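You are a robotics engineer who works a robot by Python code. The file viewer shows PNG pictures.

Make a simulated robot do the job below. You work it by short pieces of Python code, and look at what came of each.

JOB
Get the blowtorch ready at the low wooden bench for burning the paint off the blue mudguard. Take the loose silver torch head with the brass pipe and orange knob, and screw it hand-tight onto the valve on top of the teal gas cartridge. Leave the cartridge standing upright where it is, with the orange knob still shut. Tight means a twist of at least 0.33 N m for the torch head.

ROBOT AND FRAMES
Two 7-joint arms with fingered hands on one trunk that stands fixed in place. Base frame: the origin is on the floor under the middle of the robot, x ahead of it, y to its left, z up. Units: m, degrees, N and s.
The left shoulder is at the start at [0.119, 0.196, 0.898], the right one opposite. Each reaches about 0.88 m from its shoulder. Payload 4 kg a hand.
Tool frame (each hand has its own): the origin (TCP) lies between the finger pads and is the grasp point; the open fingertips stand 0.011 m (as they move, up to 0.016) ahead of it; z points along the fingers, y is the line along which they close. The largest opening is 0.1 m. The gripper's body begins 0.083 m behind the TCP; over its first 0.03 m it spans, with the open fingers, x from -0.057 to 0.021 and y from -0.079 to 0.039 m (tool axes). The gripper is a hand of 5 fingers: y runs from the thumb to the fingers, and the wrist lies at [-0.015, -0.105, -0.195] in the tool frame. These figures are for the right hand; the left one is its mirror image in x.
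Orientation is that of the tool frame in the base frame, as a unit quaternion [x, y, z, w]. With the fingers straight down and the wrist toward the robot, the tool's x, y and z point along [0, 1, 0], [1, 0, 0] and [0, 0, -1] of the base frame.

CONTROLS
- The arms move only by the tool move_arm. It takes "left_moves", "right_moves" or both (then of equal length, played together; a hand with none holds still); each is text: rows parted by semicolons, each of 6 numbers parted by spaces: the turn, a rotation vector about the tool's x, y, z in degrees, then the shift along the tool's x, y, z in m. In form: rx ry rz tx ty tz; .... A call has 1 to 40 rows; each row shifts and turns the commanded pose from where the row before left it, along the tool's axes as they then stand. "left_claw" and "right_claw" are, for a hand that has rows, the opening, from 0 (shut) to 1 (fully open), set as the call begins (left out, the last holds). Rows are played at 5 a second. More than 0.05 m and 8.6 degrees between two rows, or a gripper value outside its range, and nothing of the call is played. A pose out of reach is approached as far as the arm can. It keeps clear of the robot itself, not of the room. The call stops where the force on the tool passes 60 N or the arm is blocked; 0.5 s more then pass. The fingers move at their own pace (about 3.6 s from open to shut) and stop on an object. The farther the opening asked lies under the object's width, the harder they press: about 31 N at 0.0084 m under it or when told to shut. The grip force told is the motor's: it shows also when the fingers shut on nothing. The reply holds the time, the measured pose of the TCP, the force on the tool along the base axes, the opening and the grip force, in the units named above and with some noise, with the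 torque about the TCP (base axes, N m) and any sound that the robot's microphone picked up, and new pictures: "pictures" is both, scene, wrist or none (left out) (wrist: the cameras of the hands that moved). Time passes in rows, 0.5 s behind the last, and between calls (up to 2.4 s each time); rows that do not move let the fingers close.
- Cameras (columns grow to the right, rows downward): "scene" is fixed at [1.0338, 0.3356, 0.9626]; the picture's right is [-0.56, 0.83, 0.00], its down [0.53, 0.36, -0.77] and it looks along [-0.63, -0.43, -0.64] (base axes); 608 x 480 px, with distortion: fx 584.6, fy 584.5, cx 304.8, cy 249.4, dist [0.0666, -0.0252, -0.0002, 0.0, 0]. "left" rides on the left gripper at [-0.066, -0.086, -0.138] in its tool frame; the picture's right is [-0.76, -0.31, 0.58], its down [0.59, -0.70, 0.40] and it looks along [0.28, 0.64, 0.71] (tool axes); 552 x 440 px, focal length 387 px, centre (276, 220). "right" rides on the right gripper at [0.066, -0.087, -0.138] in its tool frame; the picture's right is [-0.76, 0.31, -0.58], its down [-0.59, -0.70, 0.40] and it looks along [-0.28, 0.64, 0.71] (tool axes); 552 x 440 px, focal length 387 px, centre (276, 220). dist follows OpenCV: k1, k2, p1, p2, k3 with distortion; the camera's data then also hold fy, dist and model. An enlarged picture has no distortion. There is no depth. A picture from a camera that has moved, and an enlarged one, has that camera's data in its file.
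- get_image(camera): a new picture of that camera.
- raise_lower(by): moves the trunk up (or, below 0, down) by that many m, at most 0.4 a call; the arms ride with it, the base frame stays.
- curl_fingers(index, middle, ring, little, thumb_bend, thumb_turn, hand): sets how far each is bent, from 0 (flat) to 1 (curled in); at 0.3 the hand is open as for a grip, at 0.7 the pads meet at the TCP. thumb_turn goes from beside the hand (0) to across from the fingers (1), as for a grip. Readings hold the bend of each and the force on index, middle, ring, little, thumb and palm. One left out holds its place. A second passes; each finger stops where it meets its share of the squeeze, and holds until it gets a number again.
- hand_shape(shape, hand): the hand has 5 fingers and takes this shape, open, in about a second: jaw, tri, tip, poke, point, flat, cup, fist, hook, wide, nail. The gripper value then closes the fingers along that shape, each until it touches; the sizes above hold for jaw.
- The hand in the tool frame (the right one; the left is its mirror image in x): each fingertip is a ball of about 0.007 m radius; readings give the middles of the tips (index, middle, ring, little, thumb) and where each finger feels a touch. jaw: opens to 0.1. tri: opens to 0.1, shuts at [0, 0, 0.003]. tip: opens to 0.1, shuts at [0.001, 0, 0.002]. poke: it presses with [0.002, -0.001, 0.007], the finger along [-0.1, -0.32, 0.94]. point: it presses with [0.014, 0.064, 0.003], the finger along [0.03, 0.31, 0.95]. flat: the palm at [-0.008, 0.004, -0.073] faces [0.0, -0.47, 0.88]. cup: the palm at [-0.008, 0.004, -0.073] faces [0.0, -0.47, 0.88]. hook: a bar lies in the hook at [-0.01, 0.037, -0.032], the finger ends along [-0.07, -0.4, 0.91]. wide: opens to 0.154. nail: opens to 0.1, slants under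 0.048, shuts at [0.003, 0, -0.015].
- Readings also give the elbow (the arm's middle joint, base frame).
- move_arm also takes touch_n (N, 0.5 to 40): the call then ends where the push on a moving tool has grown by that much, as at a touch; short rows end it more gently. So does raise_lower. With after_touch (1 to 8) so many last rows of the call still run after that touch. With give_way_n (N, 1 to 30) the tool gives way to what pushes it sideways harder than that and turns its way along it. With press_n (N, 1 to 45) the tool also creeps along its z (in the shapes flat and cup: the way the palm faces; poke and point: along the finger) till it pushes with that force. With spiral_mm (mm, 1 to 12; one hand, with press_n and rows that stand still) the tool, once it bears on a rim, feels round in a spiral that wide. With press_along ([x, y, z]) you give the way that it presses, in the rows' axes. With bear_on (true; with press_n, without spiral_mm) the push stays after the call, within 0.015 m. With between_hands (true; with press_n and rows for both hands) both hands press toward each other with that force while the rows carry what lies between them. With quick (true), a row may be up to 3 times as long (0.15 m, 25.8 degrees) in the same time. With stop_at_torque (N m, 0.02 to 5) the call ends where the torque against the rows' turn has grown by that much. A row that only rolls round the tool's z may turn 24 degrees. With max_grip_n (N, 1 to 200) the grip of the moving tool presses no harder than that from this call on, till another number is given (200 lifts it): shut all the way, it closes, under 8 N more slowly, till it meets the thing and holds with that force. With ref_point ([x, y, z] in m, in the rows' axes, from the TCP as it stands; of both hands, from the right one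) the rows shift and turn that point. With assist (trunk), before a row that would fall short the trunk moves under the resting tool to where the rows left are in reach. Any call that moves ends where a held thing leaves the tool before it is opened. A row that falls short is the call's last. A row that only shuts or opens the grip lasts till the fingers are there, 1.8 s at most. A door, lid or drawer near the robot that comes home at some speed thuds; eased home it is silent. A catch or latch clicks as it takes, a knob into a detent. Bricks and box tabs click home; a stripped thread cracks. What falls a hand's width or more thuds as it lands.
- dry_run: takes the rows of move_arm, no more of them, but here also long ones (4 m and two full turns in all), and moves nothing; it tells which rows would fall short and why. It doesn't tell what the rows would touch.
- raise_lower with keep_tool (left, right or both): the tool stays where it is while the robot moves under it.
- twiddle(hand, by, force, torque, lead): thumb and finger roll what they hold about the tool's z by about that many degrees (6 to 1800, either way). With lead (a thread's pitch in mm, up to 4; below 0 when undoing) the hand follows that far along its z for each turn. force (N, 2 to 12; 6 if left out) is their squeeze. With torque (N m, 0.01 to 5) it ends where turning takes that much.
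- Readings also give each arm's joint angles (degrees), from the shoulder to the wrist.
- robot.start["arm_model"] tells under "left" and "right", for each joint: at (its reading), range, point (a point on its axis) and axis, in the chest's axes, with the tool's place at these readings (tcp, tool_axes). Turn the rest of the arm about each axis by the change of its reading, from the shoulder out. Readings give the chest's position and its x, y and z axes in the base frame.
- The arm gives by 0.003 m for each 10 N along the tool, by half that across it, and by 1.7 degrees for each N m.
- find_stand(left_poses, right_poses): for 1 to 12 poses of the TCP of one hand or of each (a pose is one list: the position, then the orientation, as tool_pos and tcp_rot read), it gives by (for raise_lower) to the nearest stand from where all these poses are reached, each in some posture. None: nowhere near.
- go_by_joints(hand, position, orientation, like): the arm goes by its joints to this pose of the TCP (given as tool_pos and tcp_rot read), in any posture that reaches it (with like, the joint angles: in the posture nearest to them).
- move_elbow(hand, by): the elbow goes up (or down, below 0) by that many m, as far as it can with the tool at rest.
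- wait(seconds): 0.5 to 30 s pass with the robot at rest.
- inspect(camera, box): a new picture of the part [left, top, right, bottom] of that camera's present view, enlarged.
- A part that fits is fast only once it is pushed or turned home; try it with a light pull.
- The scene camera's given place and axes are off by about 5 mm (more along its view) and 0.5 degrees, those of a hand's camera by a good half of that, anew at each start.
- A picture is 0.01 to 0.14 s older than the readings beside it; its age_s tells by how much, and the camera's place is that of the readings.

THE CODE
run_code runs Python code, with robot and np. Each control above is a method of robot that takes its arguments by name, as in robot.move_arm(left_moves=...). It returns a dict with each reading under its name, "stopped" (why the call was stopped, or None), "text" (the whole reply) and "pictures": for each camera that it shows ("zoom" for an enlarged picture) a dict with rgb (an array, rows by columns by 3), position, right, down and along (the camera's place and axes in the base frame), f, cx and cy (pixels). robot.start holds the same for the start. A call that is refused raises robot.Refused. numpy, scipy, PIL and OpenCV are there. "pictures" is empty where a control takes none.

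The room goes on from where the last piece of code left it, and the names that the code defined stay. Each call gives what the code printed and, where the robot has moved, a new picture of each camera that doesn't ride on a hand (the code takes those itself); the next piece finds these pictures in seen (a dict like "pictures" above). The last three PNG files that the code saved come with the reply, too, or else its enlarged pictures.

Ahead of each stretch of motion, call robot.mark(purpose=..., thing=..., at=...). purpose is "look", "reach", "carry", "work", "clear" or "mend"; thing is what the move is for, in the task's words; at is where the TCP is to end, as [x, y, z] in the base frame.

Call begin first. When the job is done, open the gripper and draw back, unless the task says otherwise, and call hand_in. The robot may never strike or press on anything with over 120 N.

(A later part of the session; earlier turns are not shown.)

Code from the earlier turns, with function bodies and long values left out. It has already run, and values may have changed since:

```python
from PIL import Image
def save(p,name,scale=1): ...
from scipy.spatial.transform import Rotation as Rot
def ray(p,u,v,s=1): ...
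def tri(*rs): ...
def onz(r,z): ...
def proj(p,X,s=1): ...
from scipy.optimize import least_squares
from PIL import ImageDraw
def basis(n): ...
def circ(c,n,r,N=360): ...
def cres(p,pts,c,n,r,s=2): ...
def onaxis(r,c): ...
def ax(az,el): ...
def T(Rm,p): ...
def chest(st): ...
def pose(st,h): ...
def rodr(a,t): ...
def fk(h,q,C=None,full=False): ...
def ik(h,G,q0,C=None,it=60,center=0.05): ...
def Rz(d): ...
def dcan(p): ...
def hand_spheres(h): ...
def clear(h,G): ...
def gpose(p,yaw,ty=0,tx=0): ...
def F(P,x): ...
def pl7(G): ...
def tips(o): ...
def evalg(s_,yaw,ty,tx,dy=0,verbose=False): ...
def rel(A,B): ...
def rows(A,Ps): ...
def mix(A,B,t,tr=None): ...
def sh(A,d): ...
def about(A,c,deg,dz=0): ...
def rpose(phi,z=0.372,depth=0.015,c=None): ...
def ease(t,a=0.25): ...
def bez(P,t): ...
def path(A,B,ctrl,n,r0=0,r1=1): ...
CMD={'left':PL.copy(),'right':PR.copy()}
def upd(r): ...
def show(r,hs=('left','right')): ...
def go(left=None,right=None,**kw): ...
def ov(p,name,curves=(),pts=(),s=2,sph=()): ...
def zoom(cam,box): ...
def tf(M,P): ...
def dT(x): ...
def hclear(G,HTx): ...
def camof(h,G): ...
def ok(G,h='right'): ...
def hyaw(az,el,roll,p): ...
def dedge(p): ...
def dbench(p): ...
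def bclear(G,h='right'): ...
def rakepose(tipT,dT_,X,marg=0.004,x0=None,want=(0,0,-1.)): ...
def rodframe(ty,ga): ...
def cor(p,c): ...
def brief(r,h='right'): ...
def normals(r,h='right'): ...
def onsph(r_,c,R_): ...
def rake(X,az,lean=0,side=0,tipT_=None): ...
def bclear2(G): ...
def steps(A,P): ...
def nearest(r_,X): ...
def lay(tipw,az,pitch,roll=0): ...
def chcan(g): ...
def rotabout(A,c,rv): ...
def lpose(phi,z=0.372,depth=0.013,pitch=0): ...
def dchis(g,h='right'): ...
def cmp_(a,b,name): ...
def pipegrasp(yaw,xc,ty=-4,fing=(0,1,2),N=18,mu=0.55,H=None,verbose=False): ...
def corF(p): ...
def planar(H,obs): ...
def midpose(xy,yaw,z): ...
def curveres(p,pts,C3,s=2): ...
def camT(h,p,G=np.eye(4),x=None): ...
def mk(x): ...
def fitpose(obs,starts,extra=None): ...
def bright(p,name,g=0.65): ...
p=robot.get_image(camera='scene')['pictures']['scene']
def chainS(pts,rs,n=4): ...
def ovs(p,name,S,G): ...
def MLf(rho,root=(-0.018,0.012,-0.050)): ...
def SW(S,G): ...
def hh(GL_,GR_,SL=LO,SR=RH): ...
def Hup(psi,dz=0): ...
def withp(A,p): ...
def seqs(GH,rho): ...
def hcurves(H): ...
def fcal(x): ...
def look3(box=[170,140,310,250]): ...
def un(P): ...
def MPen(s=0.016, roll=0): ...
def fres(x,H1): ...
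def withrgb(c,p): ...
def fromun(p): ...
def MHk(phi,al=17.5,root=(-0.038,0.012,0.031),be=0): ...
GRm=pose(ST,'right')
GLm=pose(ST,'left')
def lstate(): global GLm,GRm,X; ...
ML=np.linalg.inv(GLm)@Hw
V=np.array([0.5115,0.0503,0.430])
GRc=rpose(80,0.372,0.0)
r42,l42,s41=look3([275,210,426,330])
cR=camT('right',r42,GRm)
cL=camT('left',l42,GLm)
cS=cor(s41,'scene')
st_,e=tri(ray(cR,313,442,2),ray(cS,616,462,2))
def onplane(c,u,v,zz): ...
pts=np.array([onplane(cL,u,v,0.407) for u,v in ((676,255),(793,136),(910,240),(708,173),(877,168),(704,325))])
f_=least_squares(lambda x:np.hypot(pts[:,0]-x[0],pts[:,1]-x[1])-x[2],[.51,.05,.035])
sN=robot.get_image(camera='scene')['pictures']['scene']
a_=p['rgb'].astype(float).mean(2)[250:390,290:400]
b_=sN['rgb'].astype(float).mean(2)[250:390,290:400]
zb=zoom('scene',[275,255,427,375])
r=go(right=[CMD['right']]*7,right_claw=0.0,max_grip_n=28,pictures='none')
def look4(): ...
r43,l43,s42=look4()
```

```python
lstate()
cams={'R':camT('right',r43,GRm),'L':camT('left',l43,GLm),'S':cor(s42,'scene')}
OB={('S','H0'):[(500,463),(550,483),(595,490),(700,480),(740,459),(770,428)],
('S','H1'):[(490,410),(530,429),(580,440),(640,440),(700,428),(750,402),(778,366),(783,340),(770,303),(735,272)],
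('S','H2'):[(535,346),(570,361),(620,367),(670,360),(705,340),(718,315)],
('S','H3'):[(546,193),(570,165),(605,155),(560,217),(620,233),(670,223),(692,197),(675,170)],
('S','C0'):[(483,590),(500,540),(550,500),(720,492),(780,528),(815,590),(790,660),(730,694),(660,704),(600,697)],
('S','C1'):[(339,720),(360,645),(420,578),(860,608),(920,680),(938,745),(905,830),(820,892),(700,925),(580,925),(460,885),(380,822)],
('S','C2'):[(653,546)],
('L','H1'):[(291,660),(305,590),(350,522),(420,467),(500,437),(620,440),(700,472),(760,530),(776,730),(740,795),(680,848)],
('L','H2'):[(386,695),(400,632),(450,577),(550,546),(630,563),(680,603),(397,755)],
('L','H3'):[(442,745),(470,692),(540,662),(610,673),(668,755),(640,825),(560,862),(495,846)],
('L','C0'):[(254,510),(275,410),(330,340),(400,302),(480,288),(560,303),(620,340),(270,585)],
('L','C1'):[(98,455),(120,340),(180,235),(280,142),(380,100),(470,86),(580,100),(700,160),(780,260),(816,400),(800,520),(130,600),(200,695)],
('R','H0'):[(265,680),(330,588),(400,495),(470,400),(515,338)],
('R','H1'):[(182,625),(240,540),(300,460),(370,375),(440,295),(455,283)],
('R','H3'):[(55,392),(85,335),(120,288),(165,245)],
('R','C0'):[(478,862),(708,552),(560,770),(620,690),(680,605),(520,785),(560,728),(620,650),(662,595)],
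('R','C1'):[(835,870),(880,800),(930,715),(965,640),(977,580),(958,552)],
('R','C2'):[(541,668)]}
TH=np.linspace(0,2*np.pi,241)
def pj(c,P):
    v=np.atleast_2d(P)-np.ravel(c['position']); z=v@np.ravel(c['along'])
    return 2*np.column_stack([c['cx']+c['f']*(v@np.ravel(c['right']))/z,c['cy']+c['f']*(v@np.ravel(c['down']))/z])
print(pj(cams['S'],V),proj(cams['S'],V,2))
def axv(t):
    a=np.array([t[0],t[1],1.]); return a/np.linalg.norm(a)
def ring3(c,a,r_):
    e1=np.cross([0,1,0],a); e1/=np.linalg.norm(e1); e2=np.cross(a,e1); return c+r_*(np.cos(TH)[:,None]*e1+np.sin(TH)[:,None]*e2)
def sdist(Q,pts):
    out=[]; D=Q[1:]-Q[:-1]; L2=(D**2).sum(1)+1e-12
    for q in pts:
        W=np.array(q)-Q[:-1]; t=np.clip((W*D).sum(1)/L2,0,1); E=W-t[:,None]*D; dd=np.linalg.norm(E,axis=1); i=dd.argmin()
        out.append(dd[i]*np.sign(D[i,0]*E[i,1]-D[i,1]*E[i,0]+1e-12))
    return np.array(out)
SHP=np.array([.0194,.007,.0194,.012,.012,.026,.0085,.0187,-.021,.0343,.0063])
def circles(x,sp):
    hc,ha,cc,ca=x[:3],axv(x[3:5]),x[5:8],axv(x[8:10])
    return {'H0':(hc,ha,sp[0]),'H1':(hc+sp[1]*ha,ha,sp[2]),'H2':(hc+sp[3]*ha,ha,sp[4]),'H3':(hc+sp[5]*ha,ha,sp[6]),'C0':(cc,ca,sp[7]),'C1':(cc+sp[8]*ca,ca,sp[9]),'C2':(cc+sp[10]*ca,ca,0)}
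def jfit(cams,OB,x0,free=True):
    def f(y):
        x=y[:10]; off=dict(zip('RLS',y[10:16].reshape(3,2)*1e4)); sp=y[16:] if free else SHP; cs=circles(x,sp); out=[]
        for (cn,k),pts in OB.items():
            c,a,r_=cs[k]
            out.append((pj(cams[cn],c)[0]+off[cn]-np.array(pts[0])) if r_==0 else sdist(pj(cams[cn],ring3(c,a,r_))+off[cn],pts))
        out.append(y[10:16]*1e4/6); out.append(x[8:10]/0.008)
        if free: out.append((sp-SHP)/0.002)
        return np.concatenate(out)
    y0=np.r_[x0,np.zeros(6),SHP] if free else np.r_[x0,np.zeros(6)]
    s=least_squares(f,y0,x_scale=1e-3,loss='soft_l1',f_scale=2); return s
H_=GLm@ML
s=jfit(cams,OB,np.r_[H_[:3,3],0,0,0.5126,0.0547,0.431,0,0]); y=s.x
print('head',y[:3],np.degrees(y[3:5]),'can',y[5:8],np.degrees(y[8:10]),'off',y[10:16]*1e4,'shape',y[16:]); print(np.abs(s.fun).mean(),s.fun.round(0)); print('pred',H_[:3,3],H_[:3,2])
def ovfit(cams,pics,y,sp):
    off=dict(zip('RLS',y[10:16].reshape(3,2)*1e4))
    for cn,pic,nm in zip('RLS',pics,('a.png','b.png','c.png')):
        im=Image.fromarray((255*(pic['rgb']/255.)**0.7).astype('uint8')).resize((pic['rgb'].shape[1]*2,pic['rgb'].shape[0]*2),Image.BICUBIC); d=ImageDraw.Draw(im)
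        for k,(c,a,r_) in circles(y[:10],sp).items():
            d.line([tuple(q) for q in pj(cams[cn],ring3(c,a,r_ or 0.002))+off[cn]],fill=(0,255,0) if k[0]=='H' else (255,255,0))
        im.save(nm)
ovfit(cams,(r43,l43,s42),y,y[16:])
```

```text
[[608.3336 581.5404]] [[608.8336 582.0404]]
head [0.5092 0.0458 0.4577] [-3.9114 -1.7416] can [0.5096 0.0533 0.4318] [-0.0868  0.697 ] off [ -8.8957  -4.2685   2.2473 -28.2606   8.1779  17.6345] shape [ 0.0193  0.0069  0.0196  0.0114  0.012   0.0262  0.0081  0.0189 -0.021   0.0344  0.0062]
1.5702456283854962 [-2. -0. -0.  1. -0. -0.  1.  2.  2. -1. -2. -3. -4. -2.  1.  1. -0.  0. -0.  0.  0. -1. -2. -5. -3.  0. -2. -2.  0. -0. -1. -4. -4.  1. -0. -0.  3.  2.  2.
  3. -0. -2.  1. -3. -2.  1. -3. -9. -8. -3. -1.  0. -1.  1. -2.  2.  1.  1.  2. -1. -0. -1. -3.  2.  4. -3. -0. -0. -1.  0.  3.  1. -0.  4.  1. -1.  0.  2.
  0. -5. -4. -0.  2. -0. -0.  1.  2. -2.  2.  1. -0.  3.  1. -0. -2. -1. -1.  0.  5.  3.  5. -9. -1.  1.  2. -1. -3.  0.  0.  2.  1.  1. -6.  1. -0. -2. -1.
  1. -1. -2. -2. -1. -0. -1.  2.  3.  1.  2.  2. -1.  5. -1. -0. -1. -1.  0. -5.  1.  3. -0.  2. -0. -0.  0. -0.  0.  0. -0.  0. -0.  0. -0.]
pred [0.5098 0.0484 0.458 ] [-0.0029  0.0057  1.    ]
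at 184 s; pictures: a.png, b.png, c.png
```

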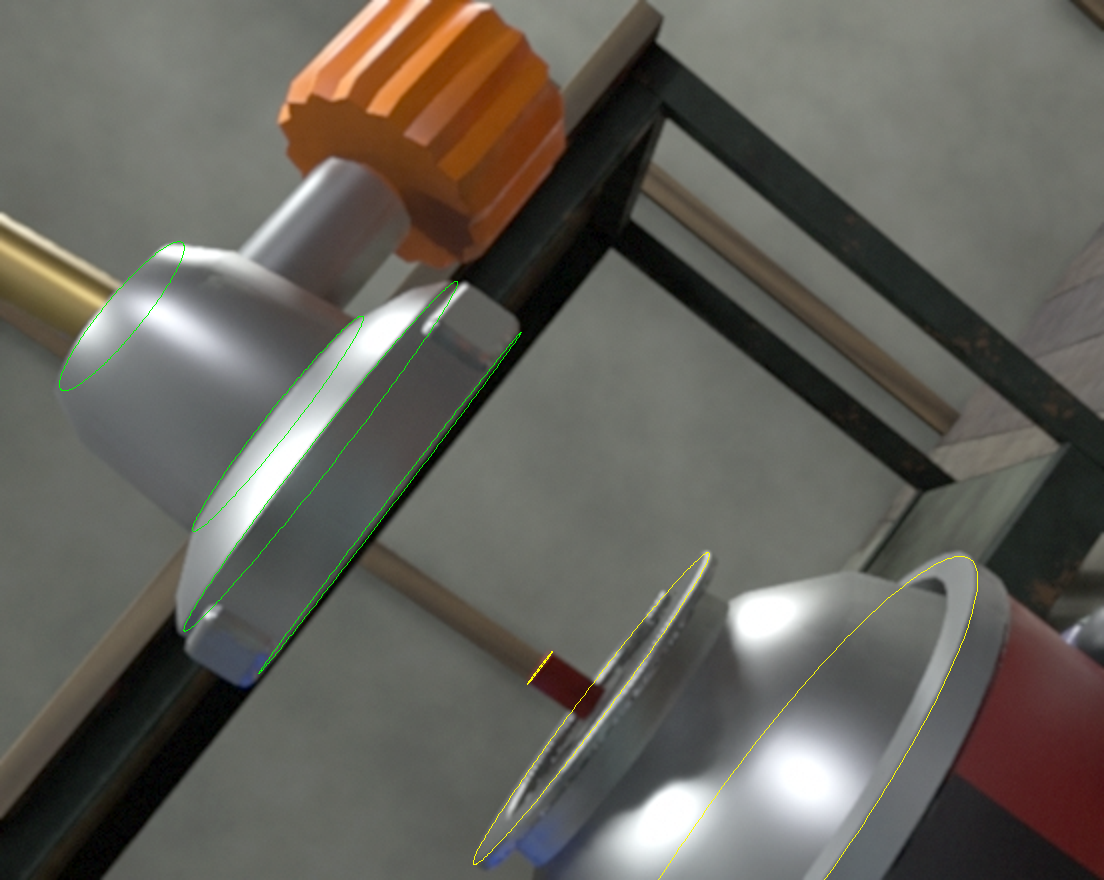

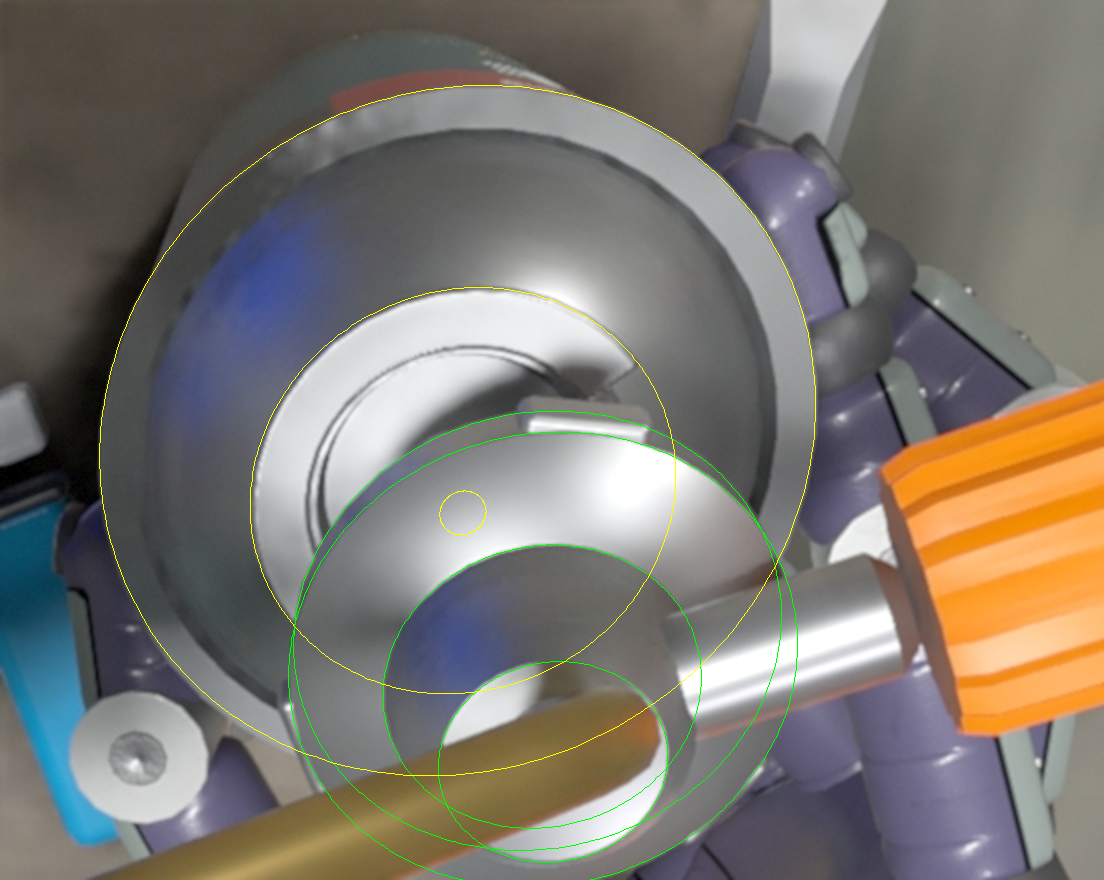

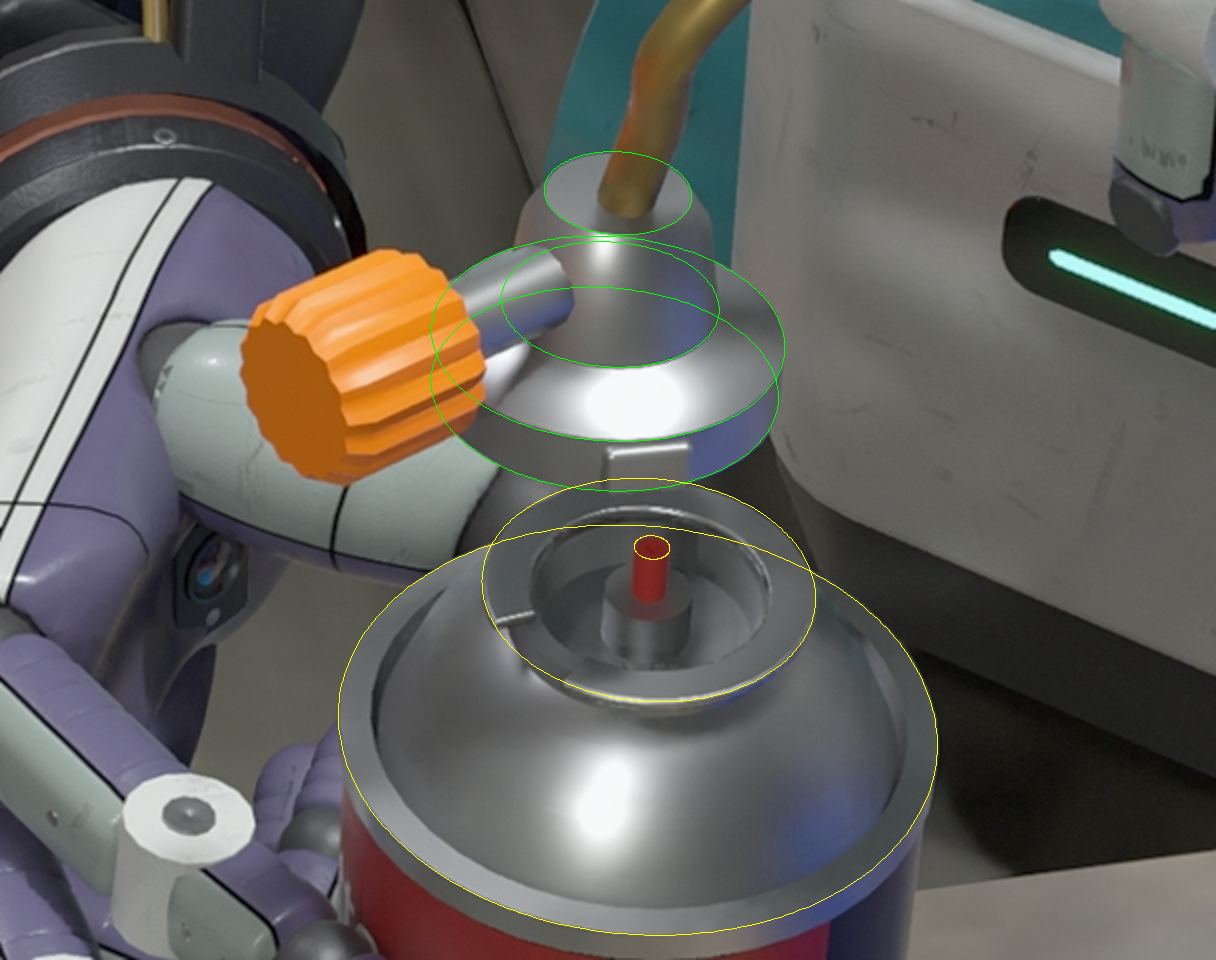

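```python
SHP=y[16:].copy(); SHF=np.array([0.0025,0.0015,0])
def align(a,b):
    v=np.cross(a,b); return Rot.from_rotvec(v/max(np.linalg.norm(v),1e-12)*np.arcsin(np.linalg.norm(v))).as_matrix()
def headT(H,pos,a):
    Hn=np.eye(4); Hn[:3,:3]=align(H[:3,2],a)@H[:3,:3]; Hn[:3,3]=pos; return Hn
Hm=headT(GLm@ML,y[:3]+SHF,axv(y[3:5])); ML=np.linalg.inv(GLm)@Hm; V=y[5:8]+SHF; CA=axv([0,0.005])
Ht=headT(Hm,V+0.009*CA,CA)
B=Ht@np.linalg.inv(Hm)@CMD['left']
robot.mark(purpose='carry',thing='torch head',at=[float(x) for x in B[:3,3]-[0,0,0.009]])
r=go(left=path(CMD['left'],B,[],6)+[B]*2,pictures='none'); print(r['stopped']); brief(r,'left'); print(r['right_mean force'],r['right_torque'])
lstate(); H_=GLm@ML; print(H_[:3,3]-V,H_[:3,2])
r44,l44,s43=look4()
cams={'R':camT('right',r44,GRm),'L':camT('left',l44,GLm),'S':cor(s43,'scene')}
y2=y.copy(); y2[:3]=H_[:3,3]-SHF; y2[3:5]=H_[:2,2]/H_[2,2]
ovfit(cams,(r44,l44,s43),y2,SHP)
```

```text
None
t 186.1 None []
   tool_pos [0.4442, 0.056, 0.5073]
   force [0.6, 0.7, -1.5]
   mean force [-0.08, -0.01, -1.05]
   torque [-0.04, 0.04, 0.02]
   bend [0.99, 1.0, 1.0, 1.0, 0.73, 0.12]
   finger forces [9.6, 3.5, 0.0, 0.0, 8.3, 4.4]
   fingertips [[-0.0061, -0.0113, -0.0453], [0.0093, -0.0206, -0.0616], [0.0255, -0.0241, -0.0695], [0.0408, -0.0222, -0.073], [-0.0503, 0.0476, -0.0407]]
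   touch [[-0.0077, -0.0075, -0.0489], [0.0077, -0.0119, -0.0606], None, None, [-0.0252, -0.0025, -0.0626]]
[-0.19, -0.22, -0.09] [-0.01, -0.01, -0.01]
[0.0005 0.0012 0.0087] [-0.0023 -0.0018  1.    ]
at 186 s; pictures: scene, a.png, b.png, c.png
```

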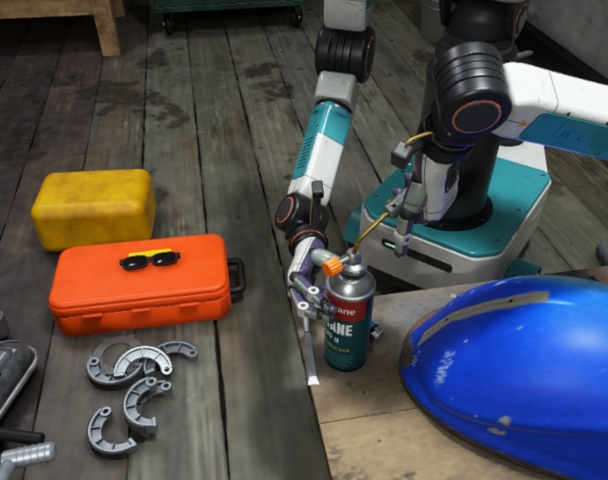

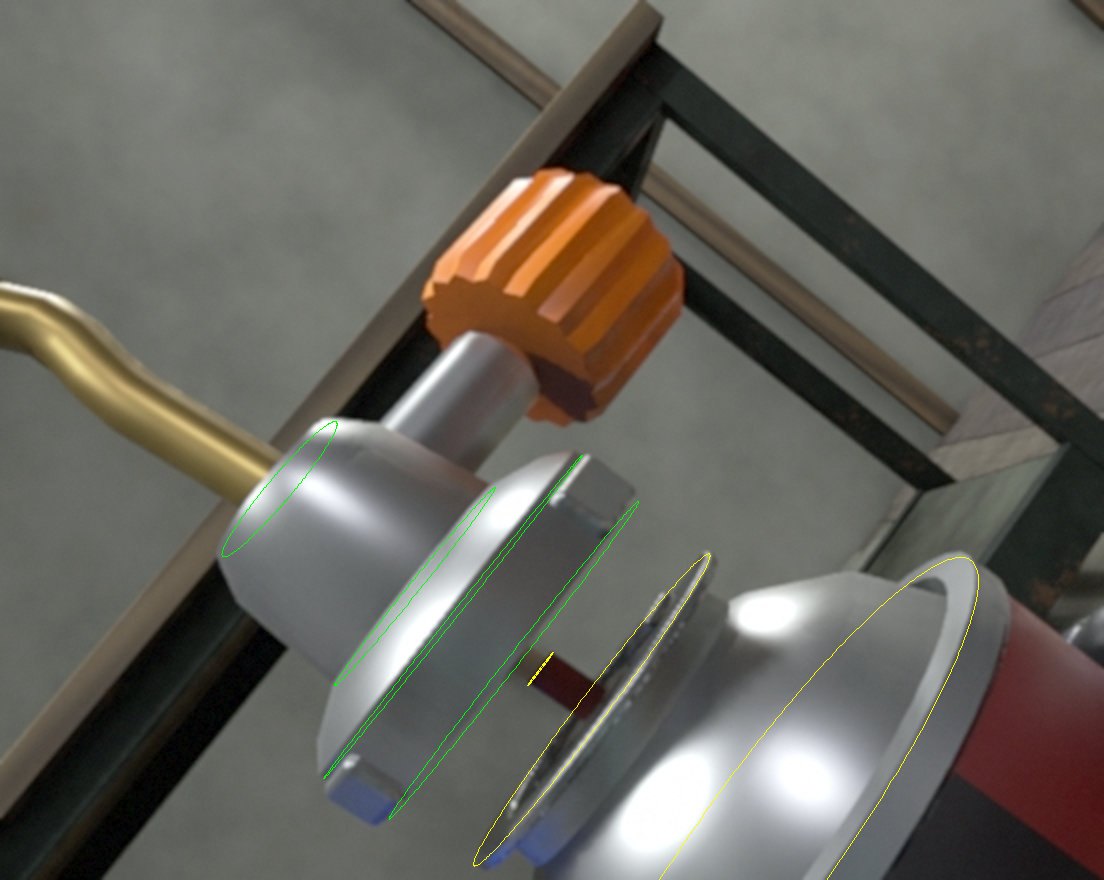

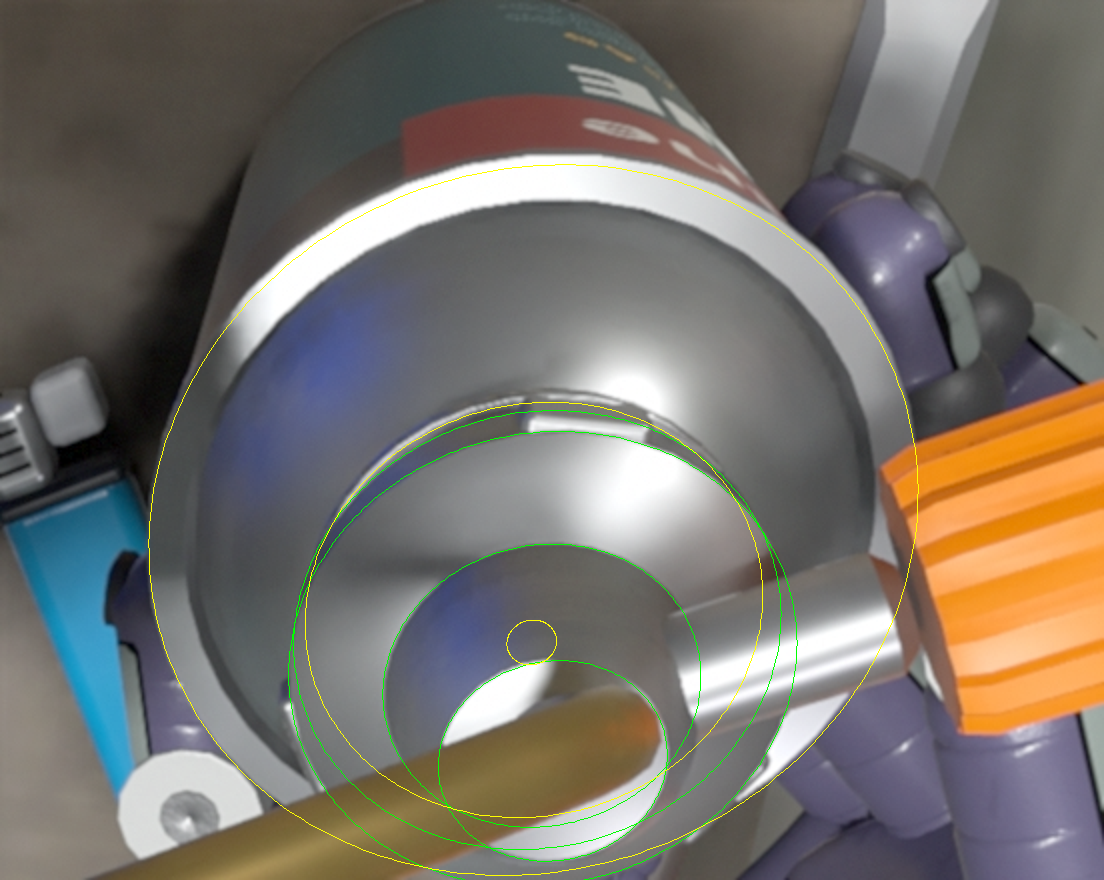

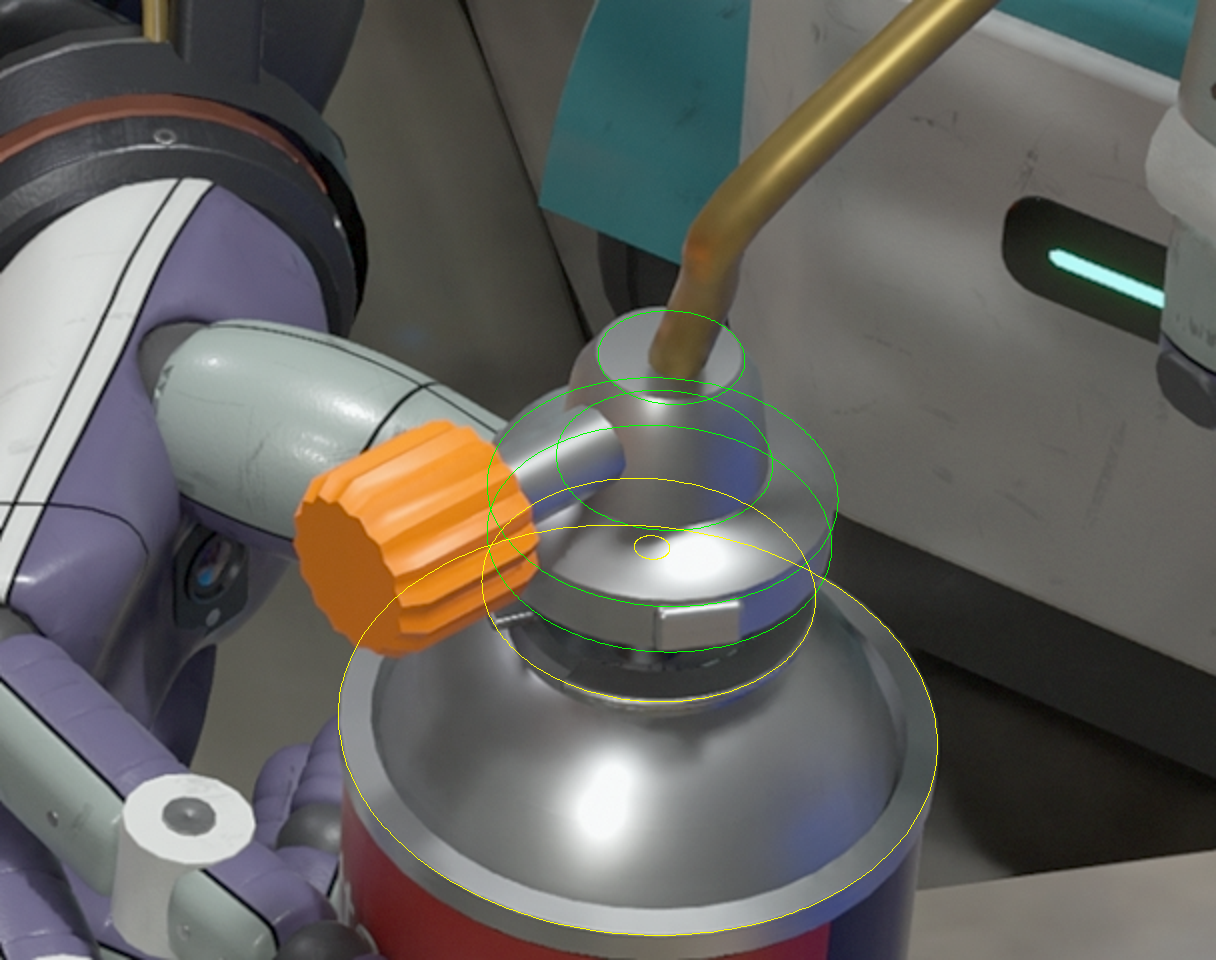

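```python
A=CMD['left']
PL=[sh(A,np.array([0.0001*min(k,2),-0.0004*min(k,2),-0.0015*k])) for k in range(1,12)]
r=go(left=PL,touch_n=2.0,pictures='none'); print(r['stopped'],r.get('heard')); brief(r,'left'); print(r['right_force'],r['right_torque'])
def rep(r):
    lstate(); H=GLm@ML; F=np.array(r.get('left_mean force',r['left_force'])); Tq=np.array(r['left_torque'])+np.cross(GLm[:3,3]-V,F)
    FR=np.array(r.get('right_mean force',r['right_force'])); TR=np.array(r['right_torque'])+np.cross(GRm[:3,3]-np.r_[V[:2],GRm[2,3]],FR)
    print('t',r['time'],r['stopped'],r.get('heard'),'psi',np.degrees(np.arctan2(H[1,0],H[0,0])).round(1),'off mm',((H[:3,3]-V)*1e3).round(1),'tilt',np.degrees(H[:2,2]).round(1),'cmdoff',(((CMD['left']@ML)[:3,3]-V)*1e3).round(1))
    print('   L F',F,'T@V',Tq.round(3),'| R F',FR,'T',TR.round(3),'| fL',r['left_finger forces'],'fR',r['right_finger forces'],'j7',r['left_joint angles'][6])
rep(r)
def look5():
    a,b,c=look4(); lstate(); H=GLm@ML
    cm_={'R':camT('right',a,GRm),'L':camT('left',b,GLm),'S':cor(c,'scene')}
    y2=y.copy(); y2[:3]=H[:3,3]-SHF; y2[3:5]=H[:2,2]/H[2,2]; ovfit(cm_,(a,b,c),y2,SHP); return a,b,c,cm_
r45,l45,s44,cams=look5()
```

```text
stopped in row 7 (left hand): the force on the tool changed by as much as was asked; the commanded pose now lies on the row's line, as far along as the tool got None
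t 188.1 stopped in row 7 (left hand): the force on the tool changed by as much as was asked; the commanded pose now lies on the row's line, as far along as the tool got []
   tool_pos [0.4457, 0.0552, 0.5]
   force [-0.6, -0.1, -0.9]
   torque [-0.02, 0.1, -0.01]
   bend [0.99, 1.0, 1.0, 1.0, 0.73, 0.12]
   finger forces [10.2, 3.7, 0.0, 0.0, 8.2, 4.8]
   fingertips [[-0.0061, -0.0113, -0.0453], [0.0103, -0.0208, -0.0614], [0.0255, -0.0241, -0.0695], [0.0408, -0.0222, -0.073], [-0.0503, 0.0476, -0.0407]]
   touch [[-0.0081, -0.0073, -0.0494], [0.0074, -0.0123, -0.0613], None, None, [-0.0246, -0.0014, -0.0635]]
[0.0, 0.6, -0.2] [0.01, 0.0, 0.0]
t 188.1 stopped in row 7 (left hand): the force on the tool changed by as much as was asked; the commanded pose now lies on the row's line, as far along as the tool got None psi 160.0 off mm [2.  0.4 1.4] tilt [-0.1 -0.1] cmdoff [2.  0.4 1.4]
   L F [-0.6 -0.1 -0.9] T@V [-0.014 -0.001 -0.003] | R F [ 0.   0.6 -0.2] T [ 0.011 -0.    -0.   ] | fL [10.2, 3.7, 0.0, 0.0, 8.2, 4.8] fR [14.2, 14.6, 0.0, 0.0, 28.3, 0.1] j7 142.5
at 188 s; pictures: scene, a.png, b.png, c.png
```

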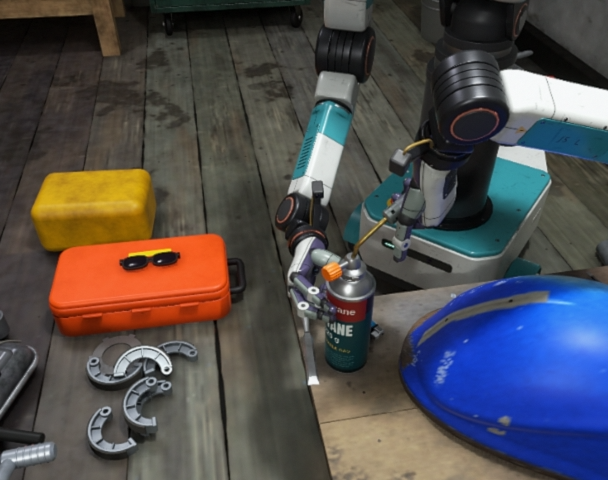

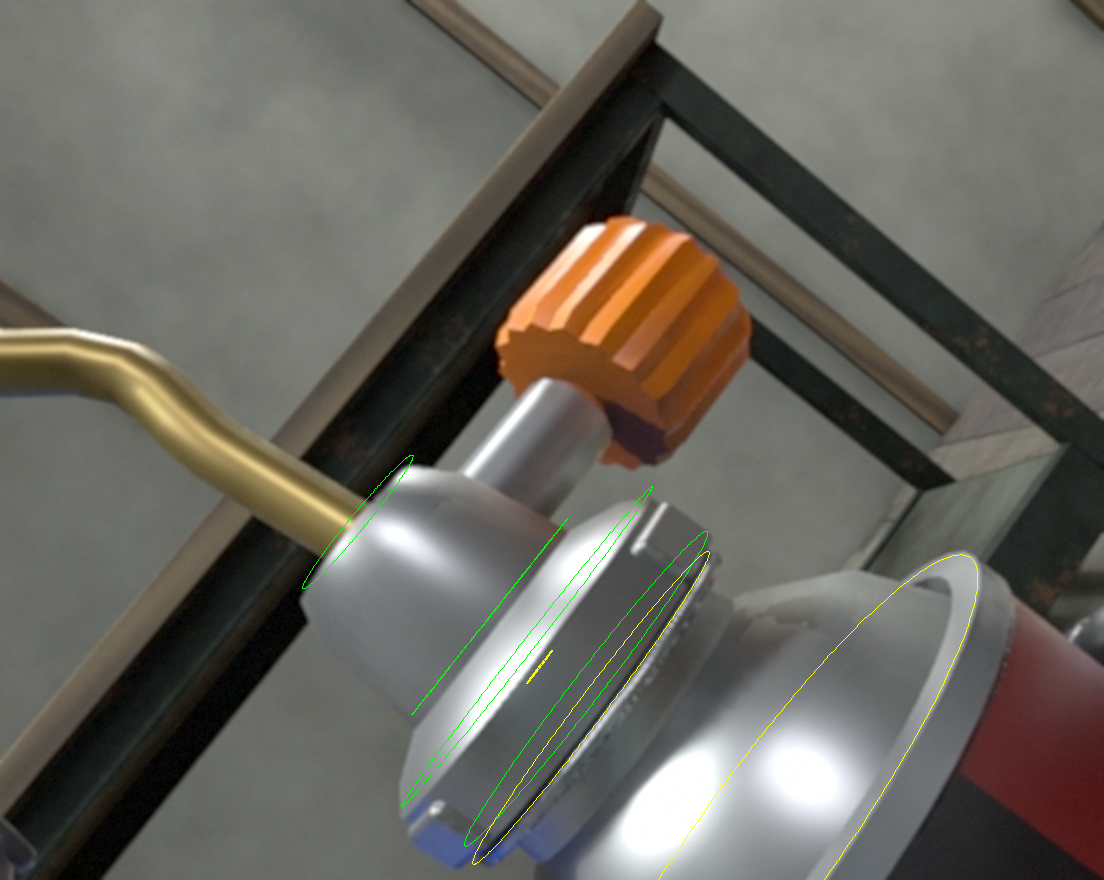

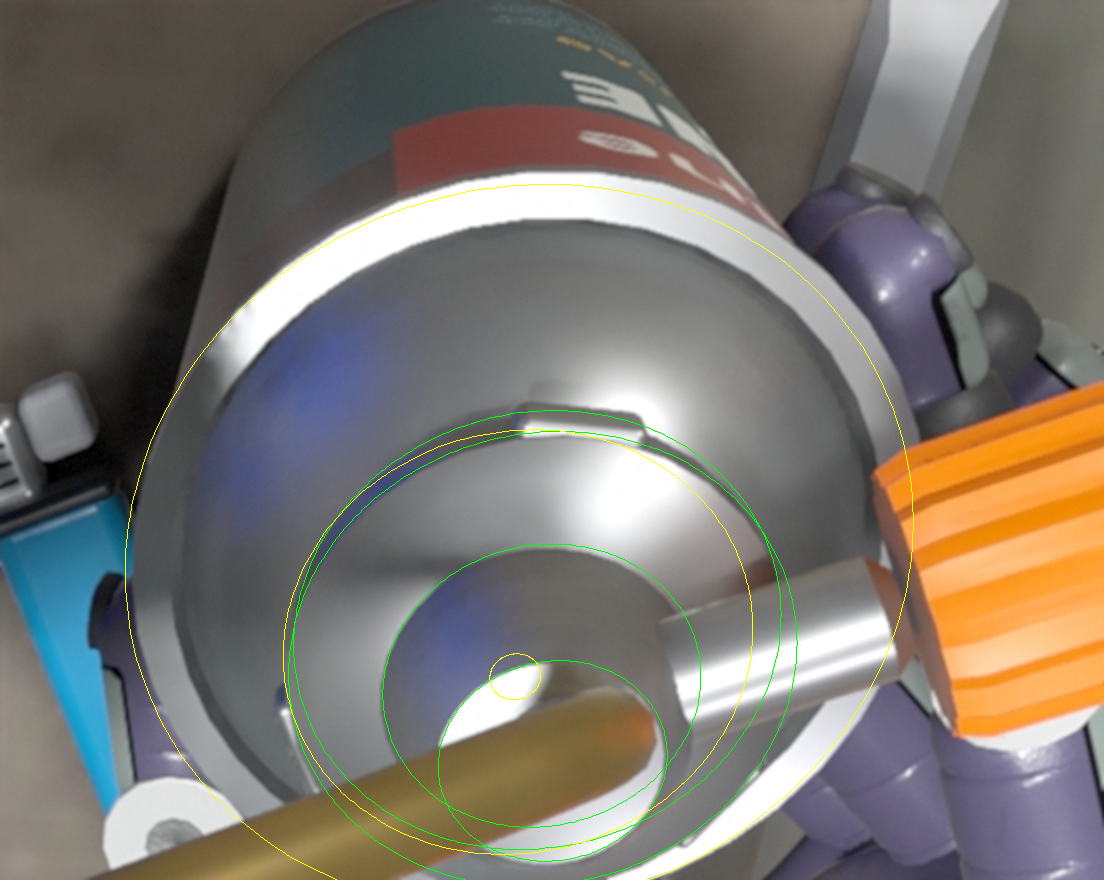

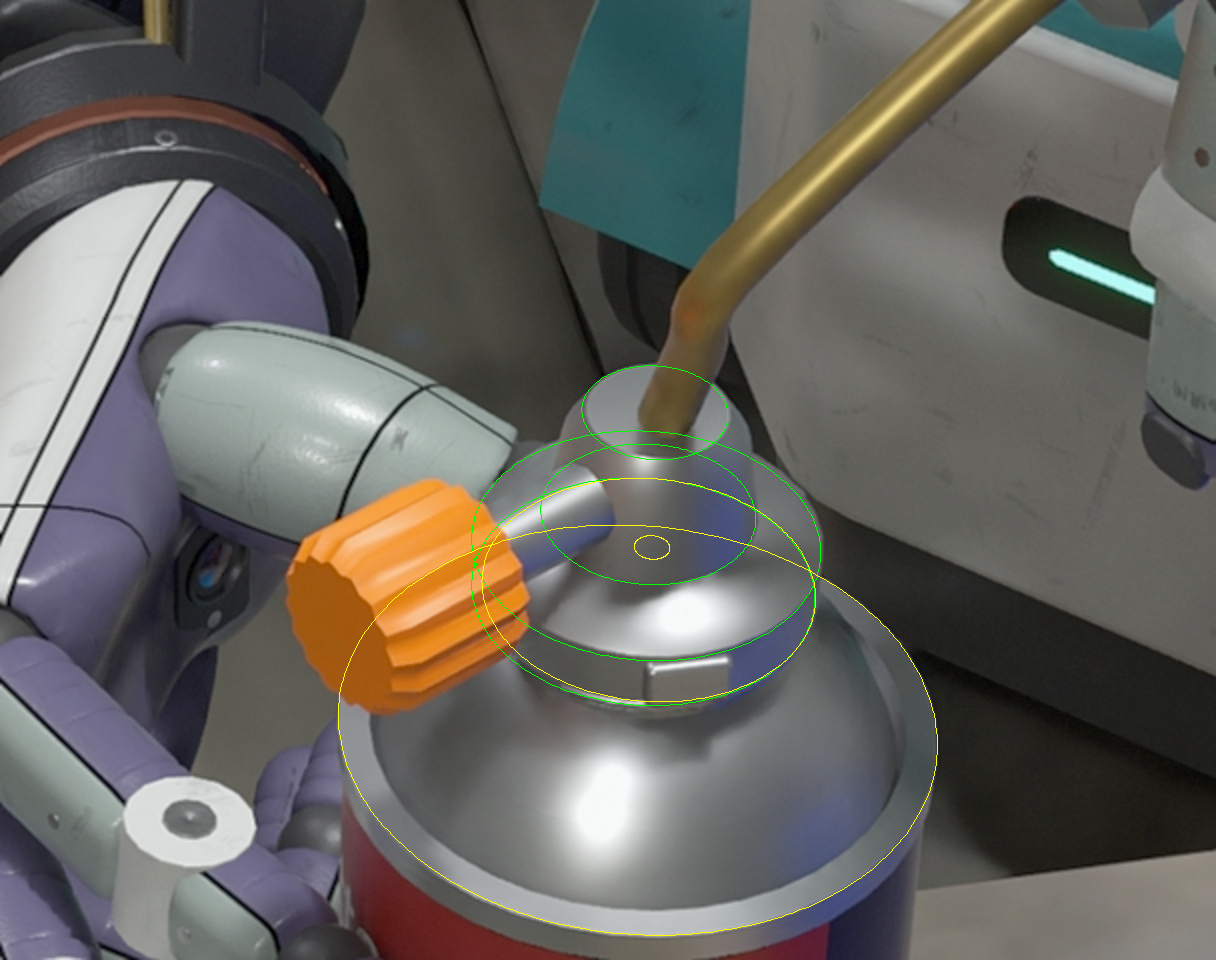

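```python
AXC=V+np.array([0.0008,0.0002,0])
def Gs(psi,dz,c=None):
    H=np.eye(4); H[:3,:3]=Rot.from_euler('z',psi,degrees=True).as_matrix(); H[:3,3]=(AXC if c is None else c)+np.array([0,0,dz]); return H@np.linalg.inv(ML)
ps_=[158,153,146,138,130,122,114,106,98,92,90]
PL=[Gs(p_,-0.0003) for p_ in ps_]; print(steps(CMD['left'],PL))
robot.mark(purpose='work',thing='torch head',at=[float(x) for x in Gs(-170,0)[:3,3]])
r=go(left=PL+[PL[-1]]*2,stop_at_torque=0.3,pictures='none'); rep(r)
r46,l46,s45,cams=look5()
```

```text
8.0
t 190.7 None None psi 90.0 off mm [-1.   0.2 -0.5] tilt [-0.2  0. ] cmdoff [ 0.8  0.2 -0.3]
   L F [-0.8   1.21  2.74] T@V [ 0.106 -0.166  0.142] | R F [ 1.  -0.8  0. ] T [ 0.01   0.13  -0.097] | fL [10.6, 4.4, 0.0, 0.0, 10.1, 3.8] fR [14.5, 13.5, 0.0, 0.1, 27.6, 0.1] j7 72.9
at 191 s; pictures: scene, a.png, b.png, c.png
```

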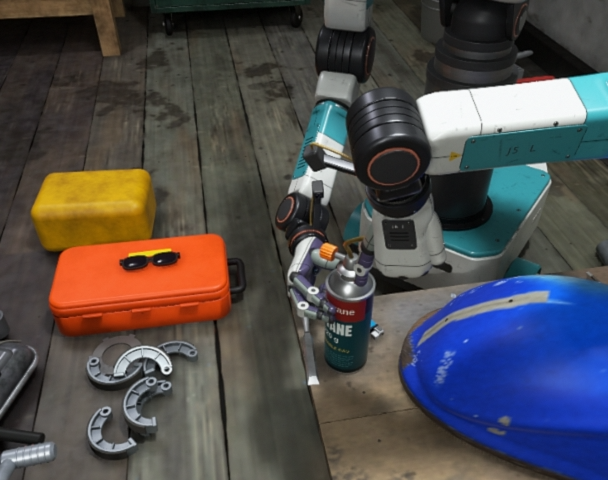

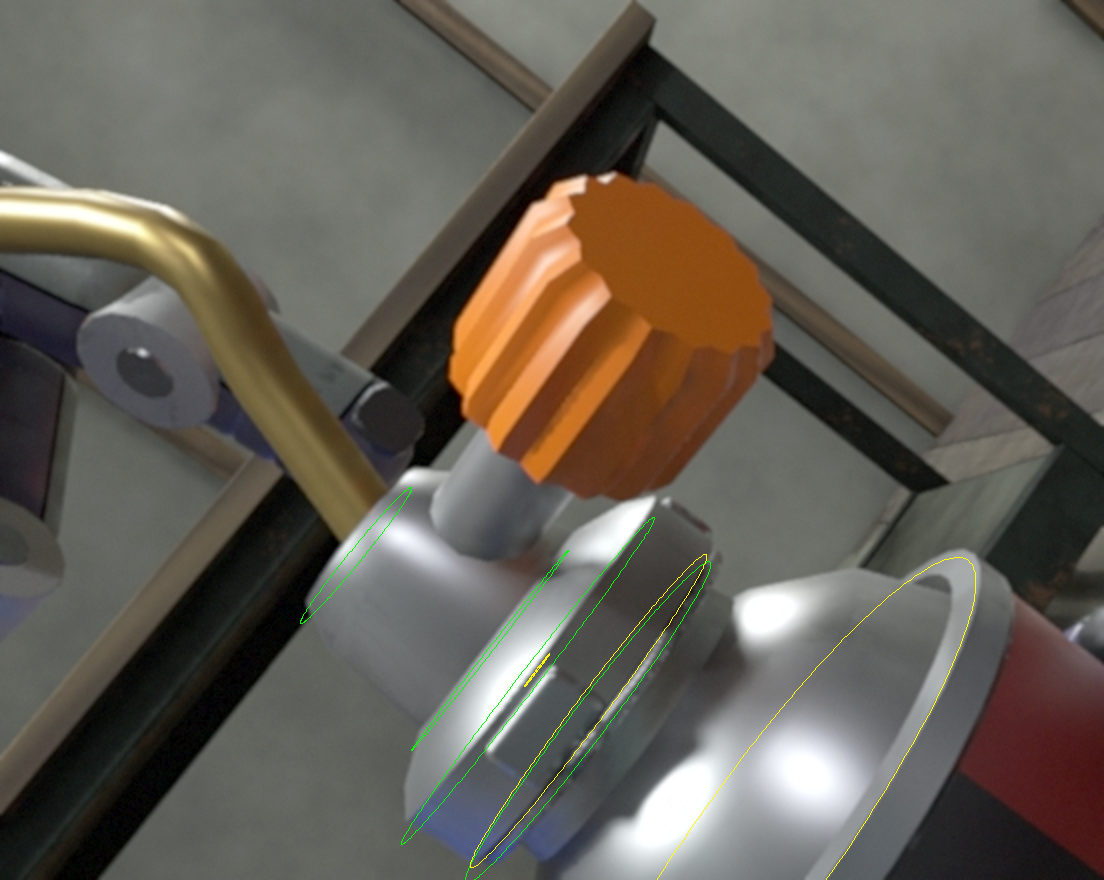

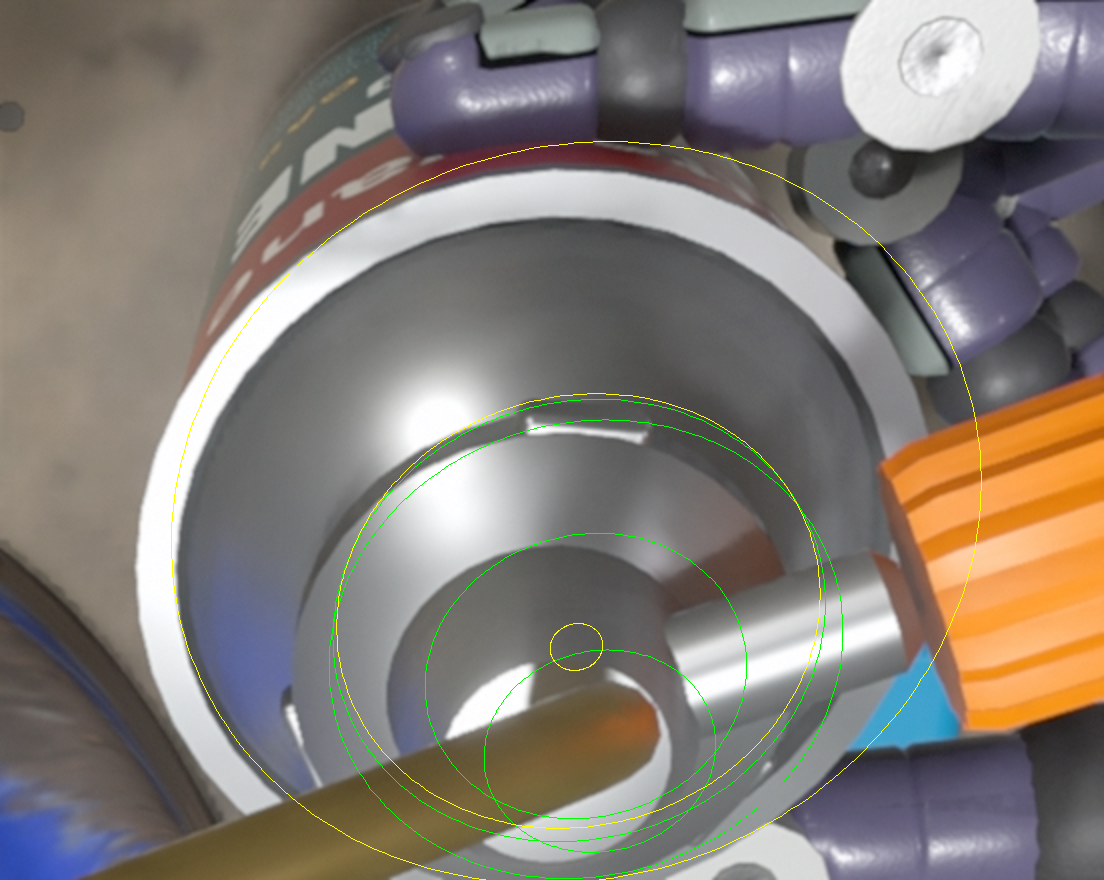

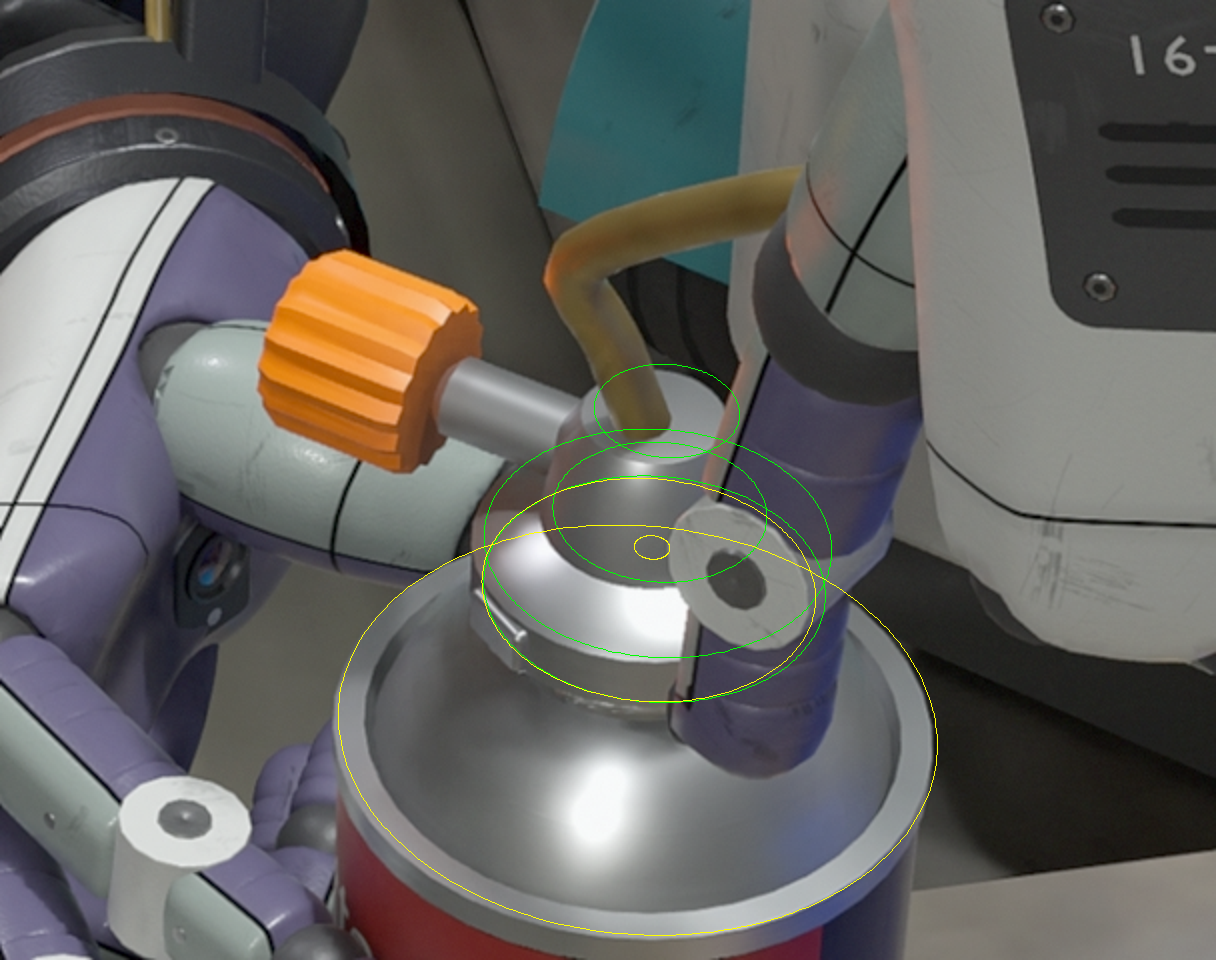

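```python
ps_=list(range(84,-7,-8))
PL=[Gs(p_,-0.0001-0.0009*(90-p_)/360) for p_ in ps_]; print(steps(CMD['left'],PL))
r=go(left=PL,stop_at_torque=0.2,touch_n=4.0,pictures='none'); rep(r)
def look6(box=[275,210,426,330]):
    a=zoom('right',[60,100,290,283]); b=robot.get_image(camera='left')['pictures']['left']; c=zoom('scene',box)
    bright(a,'a.png',0.75); bright(b,'b.png',0.75); bright(c,'c.png',0.65); return a,b,c
r47,l47,s46=look6()
```

```text
8.0
t 193.9 stopped in row 4 (left hand): the torque grew by the amount asked; the commanded pose is now the measured one None psi 64.2 off mm [-0.  -0.9 -0.6] tilt [-0.2  0.2] cmdoff [-0.  -0.9 -0.6]
   L F [-1.   1.1 -0.5] T@V [-0.126 -0.163  0.185] | R F [ 0.2 -0.2  0.6] T [ 0.028  0.129 -0.19 ] | fL [9.5, 5.2, 0.1, 0.1, 11.2, 1.3] fR [14.1, 14.1, 0.0, 0.0, 28.1, 0.0] j7 47.6
at 194 s; pictures: scene, a.png, b.png, c.png
```

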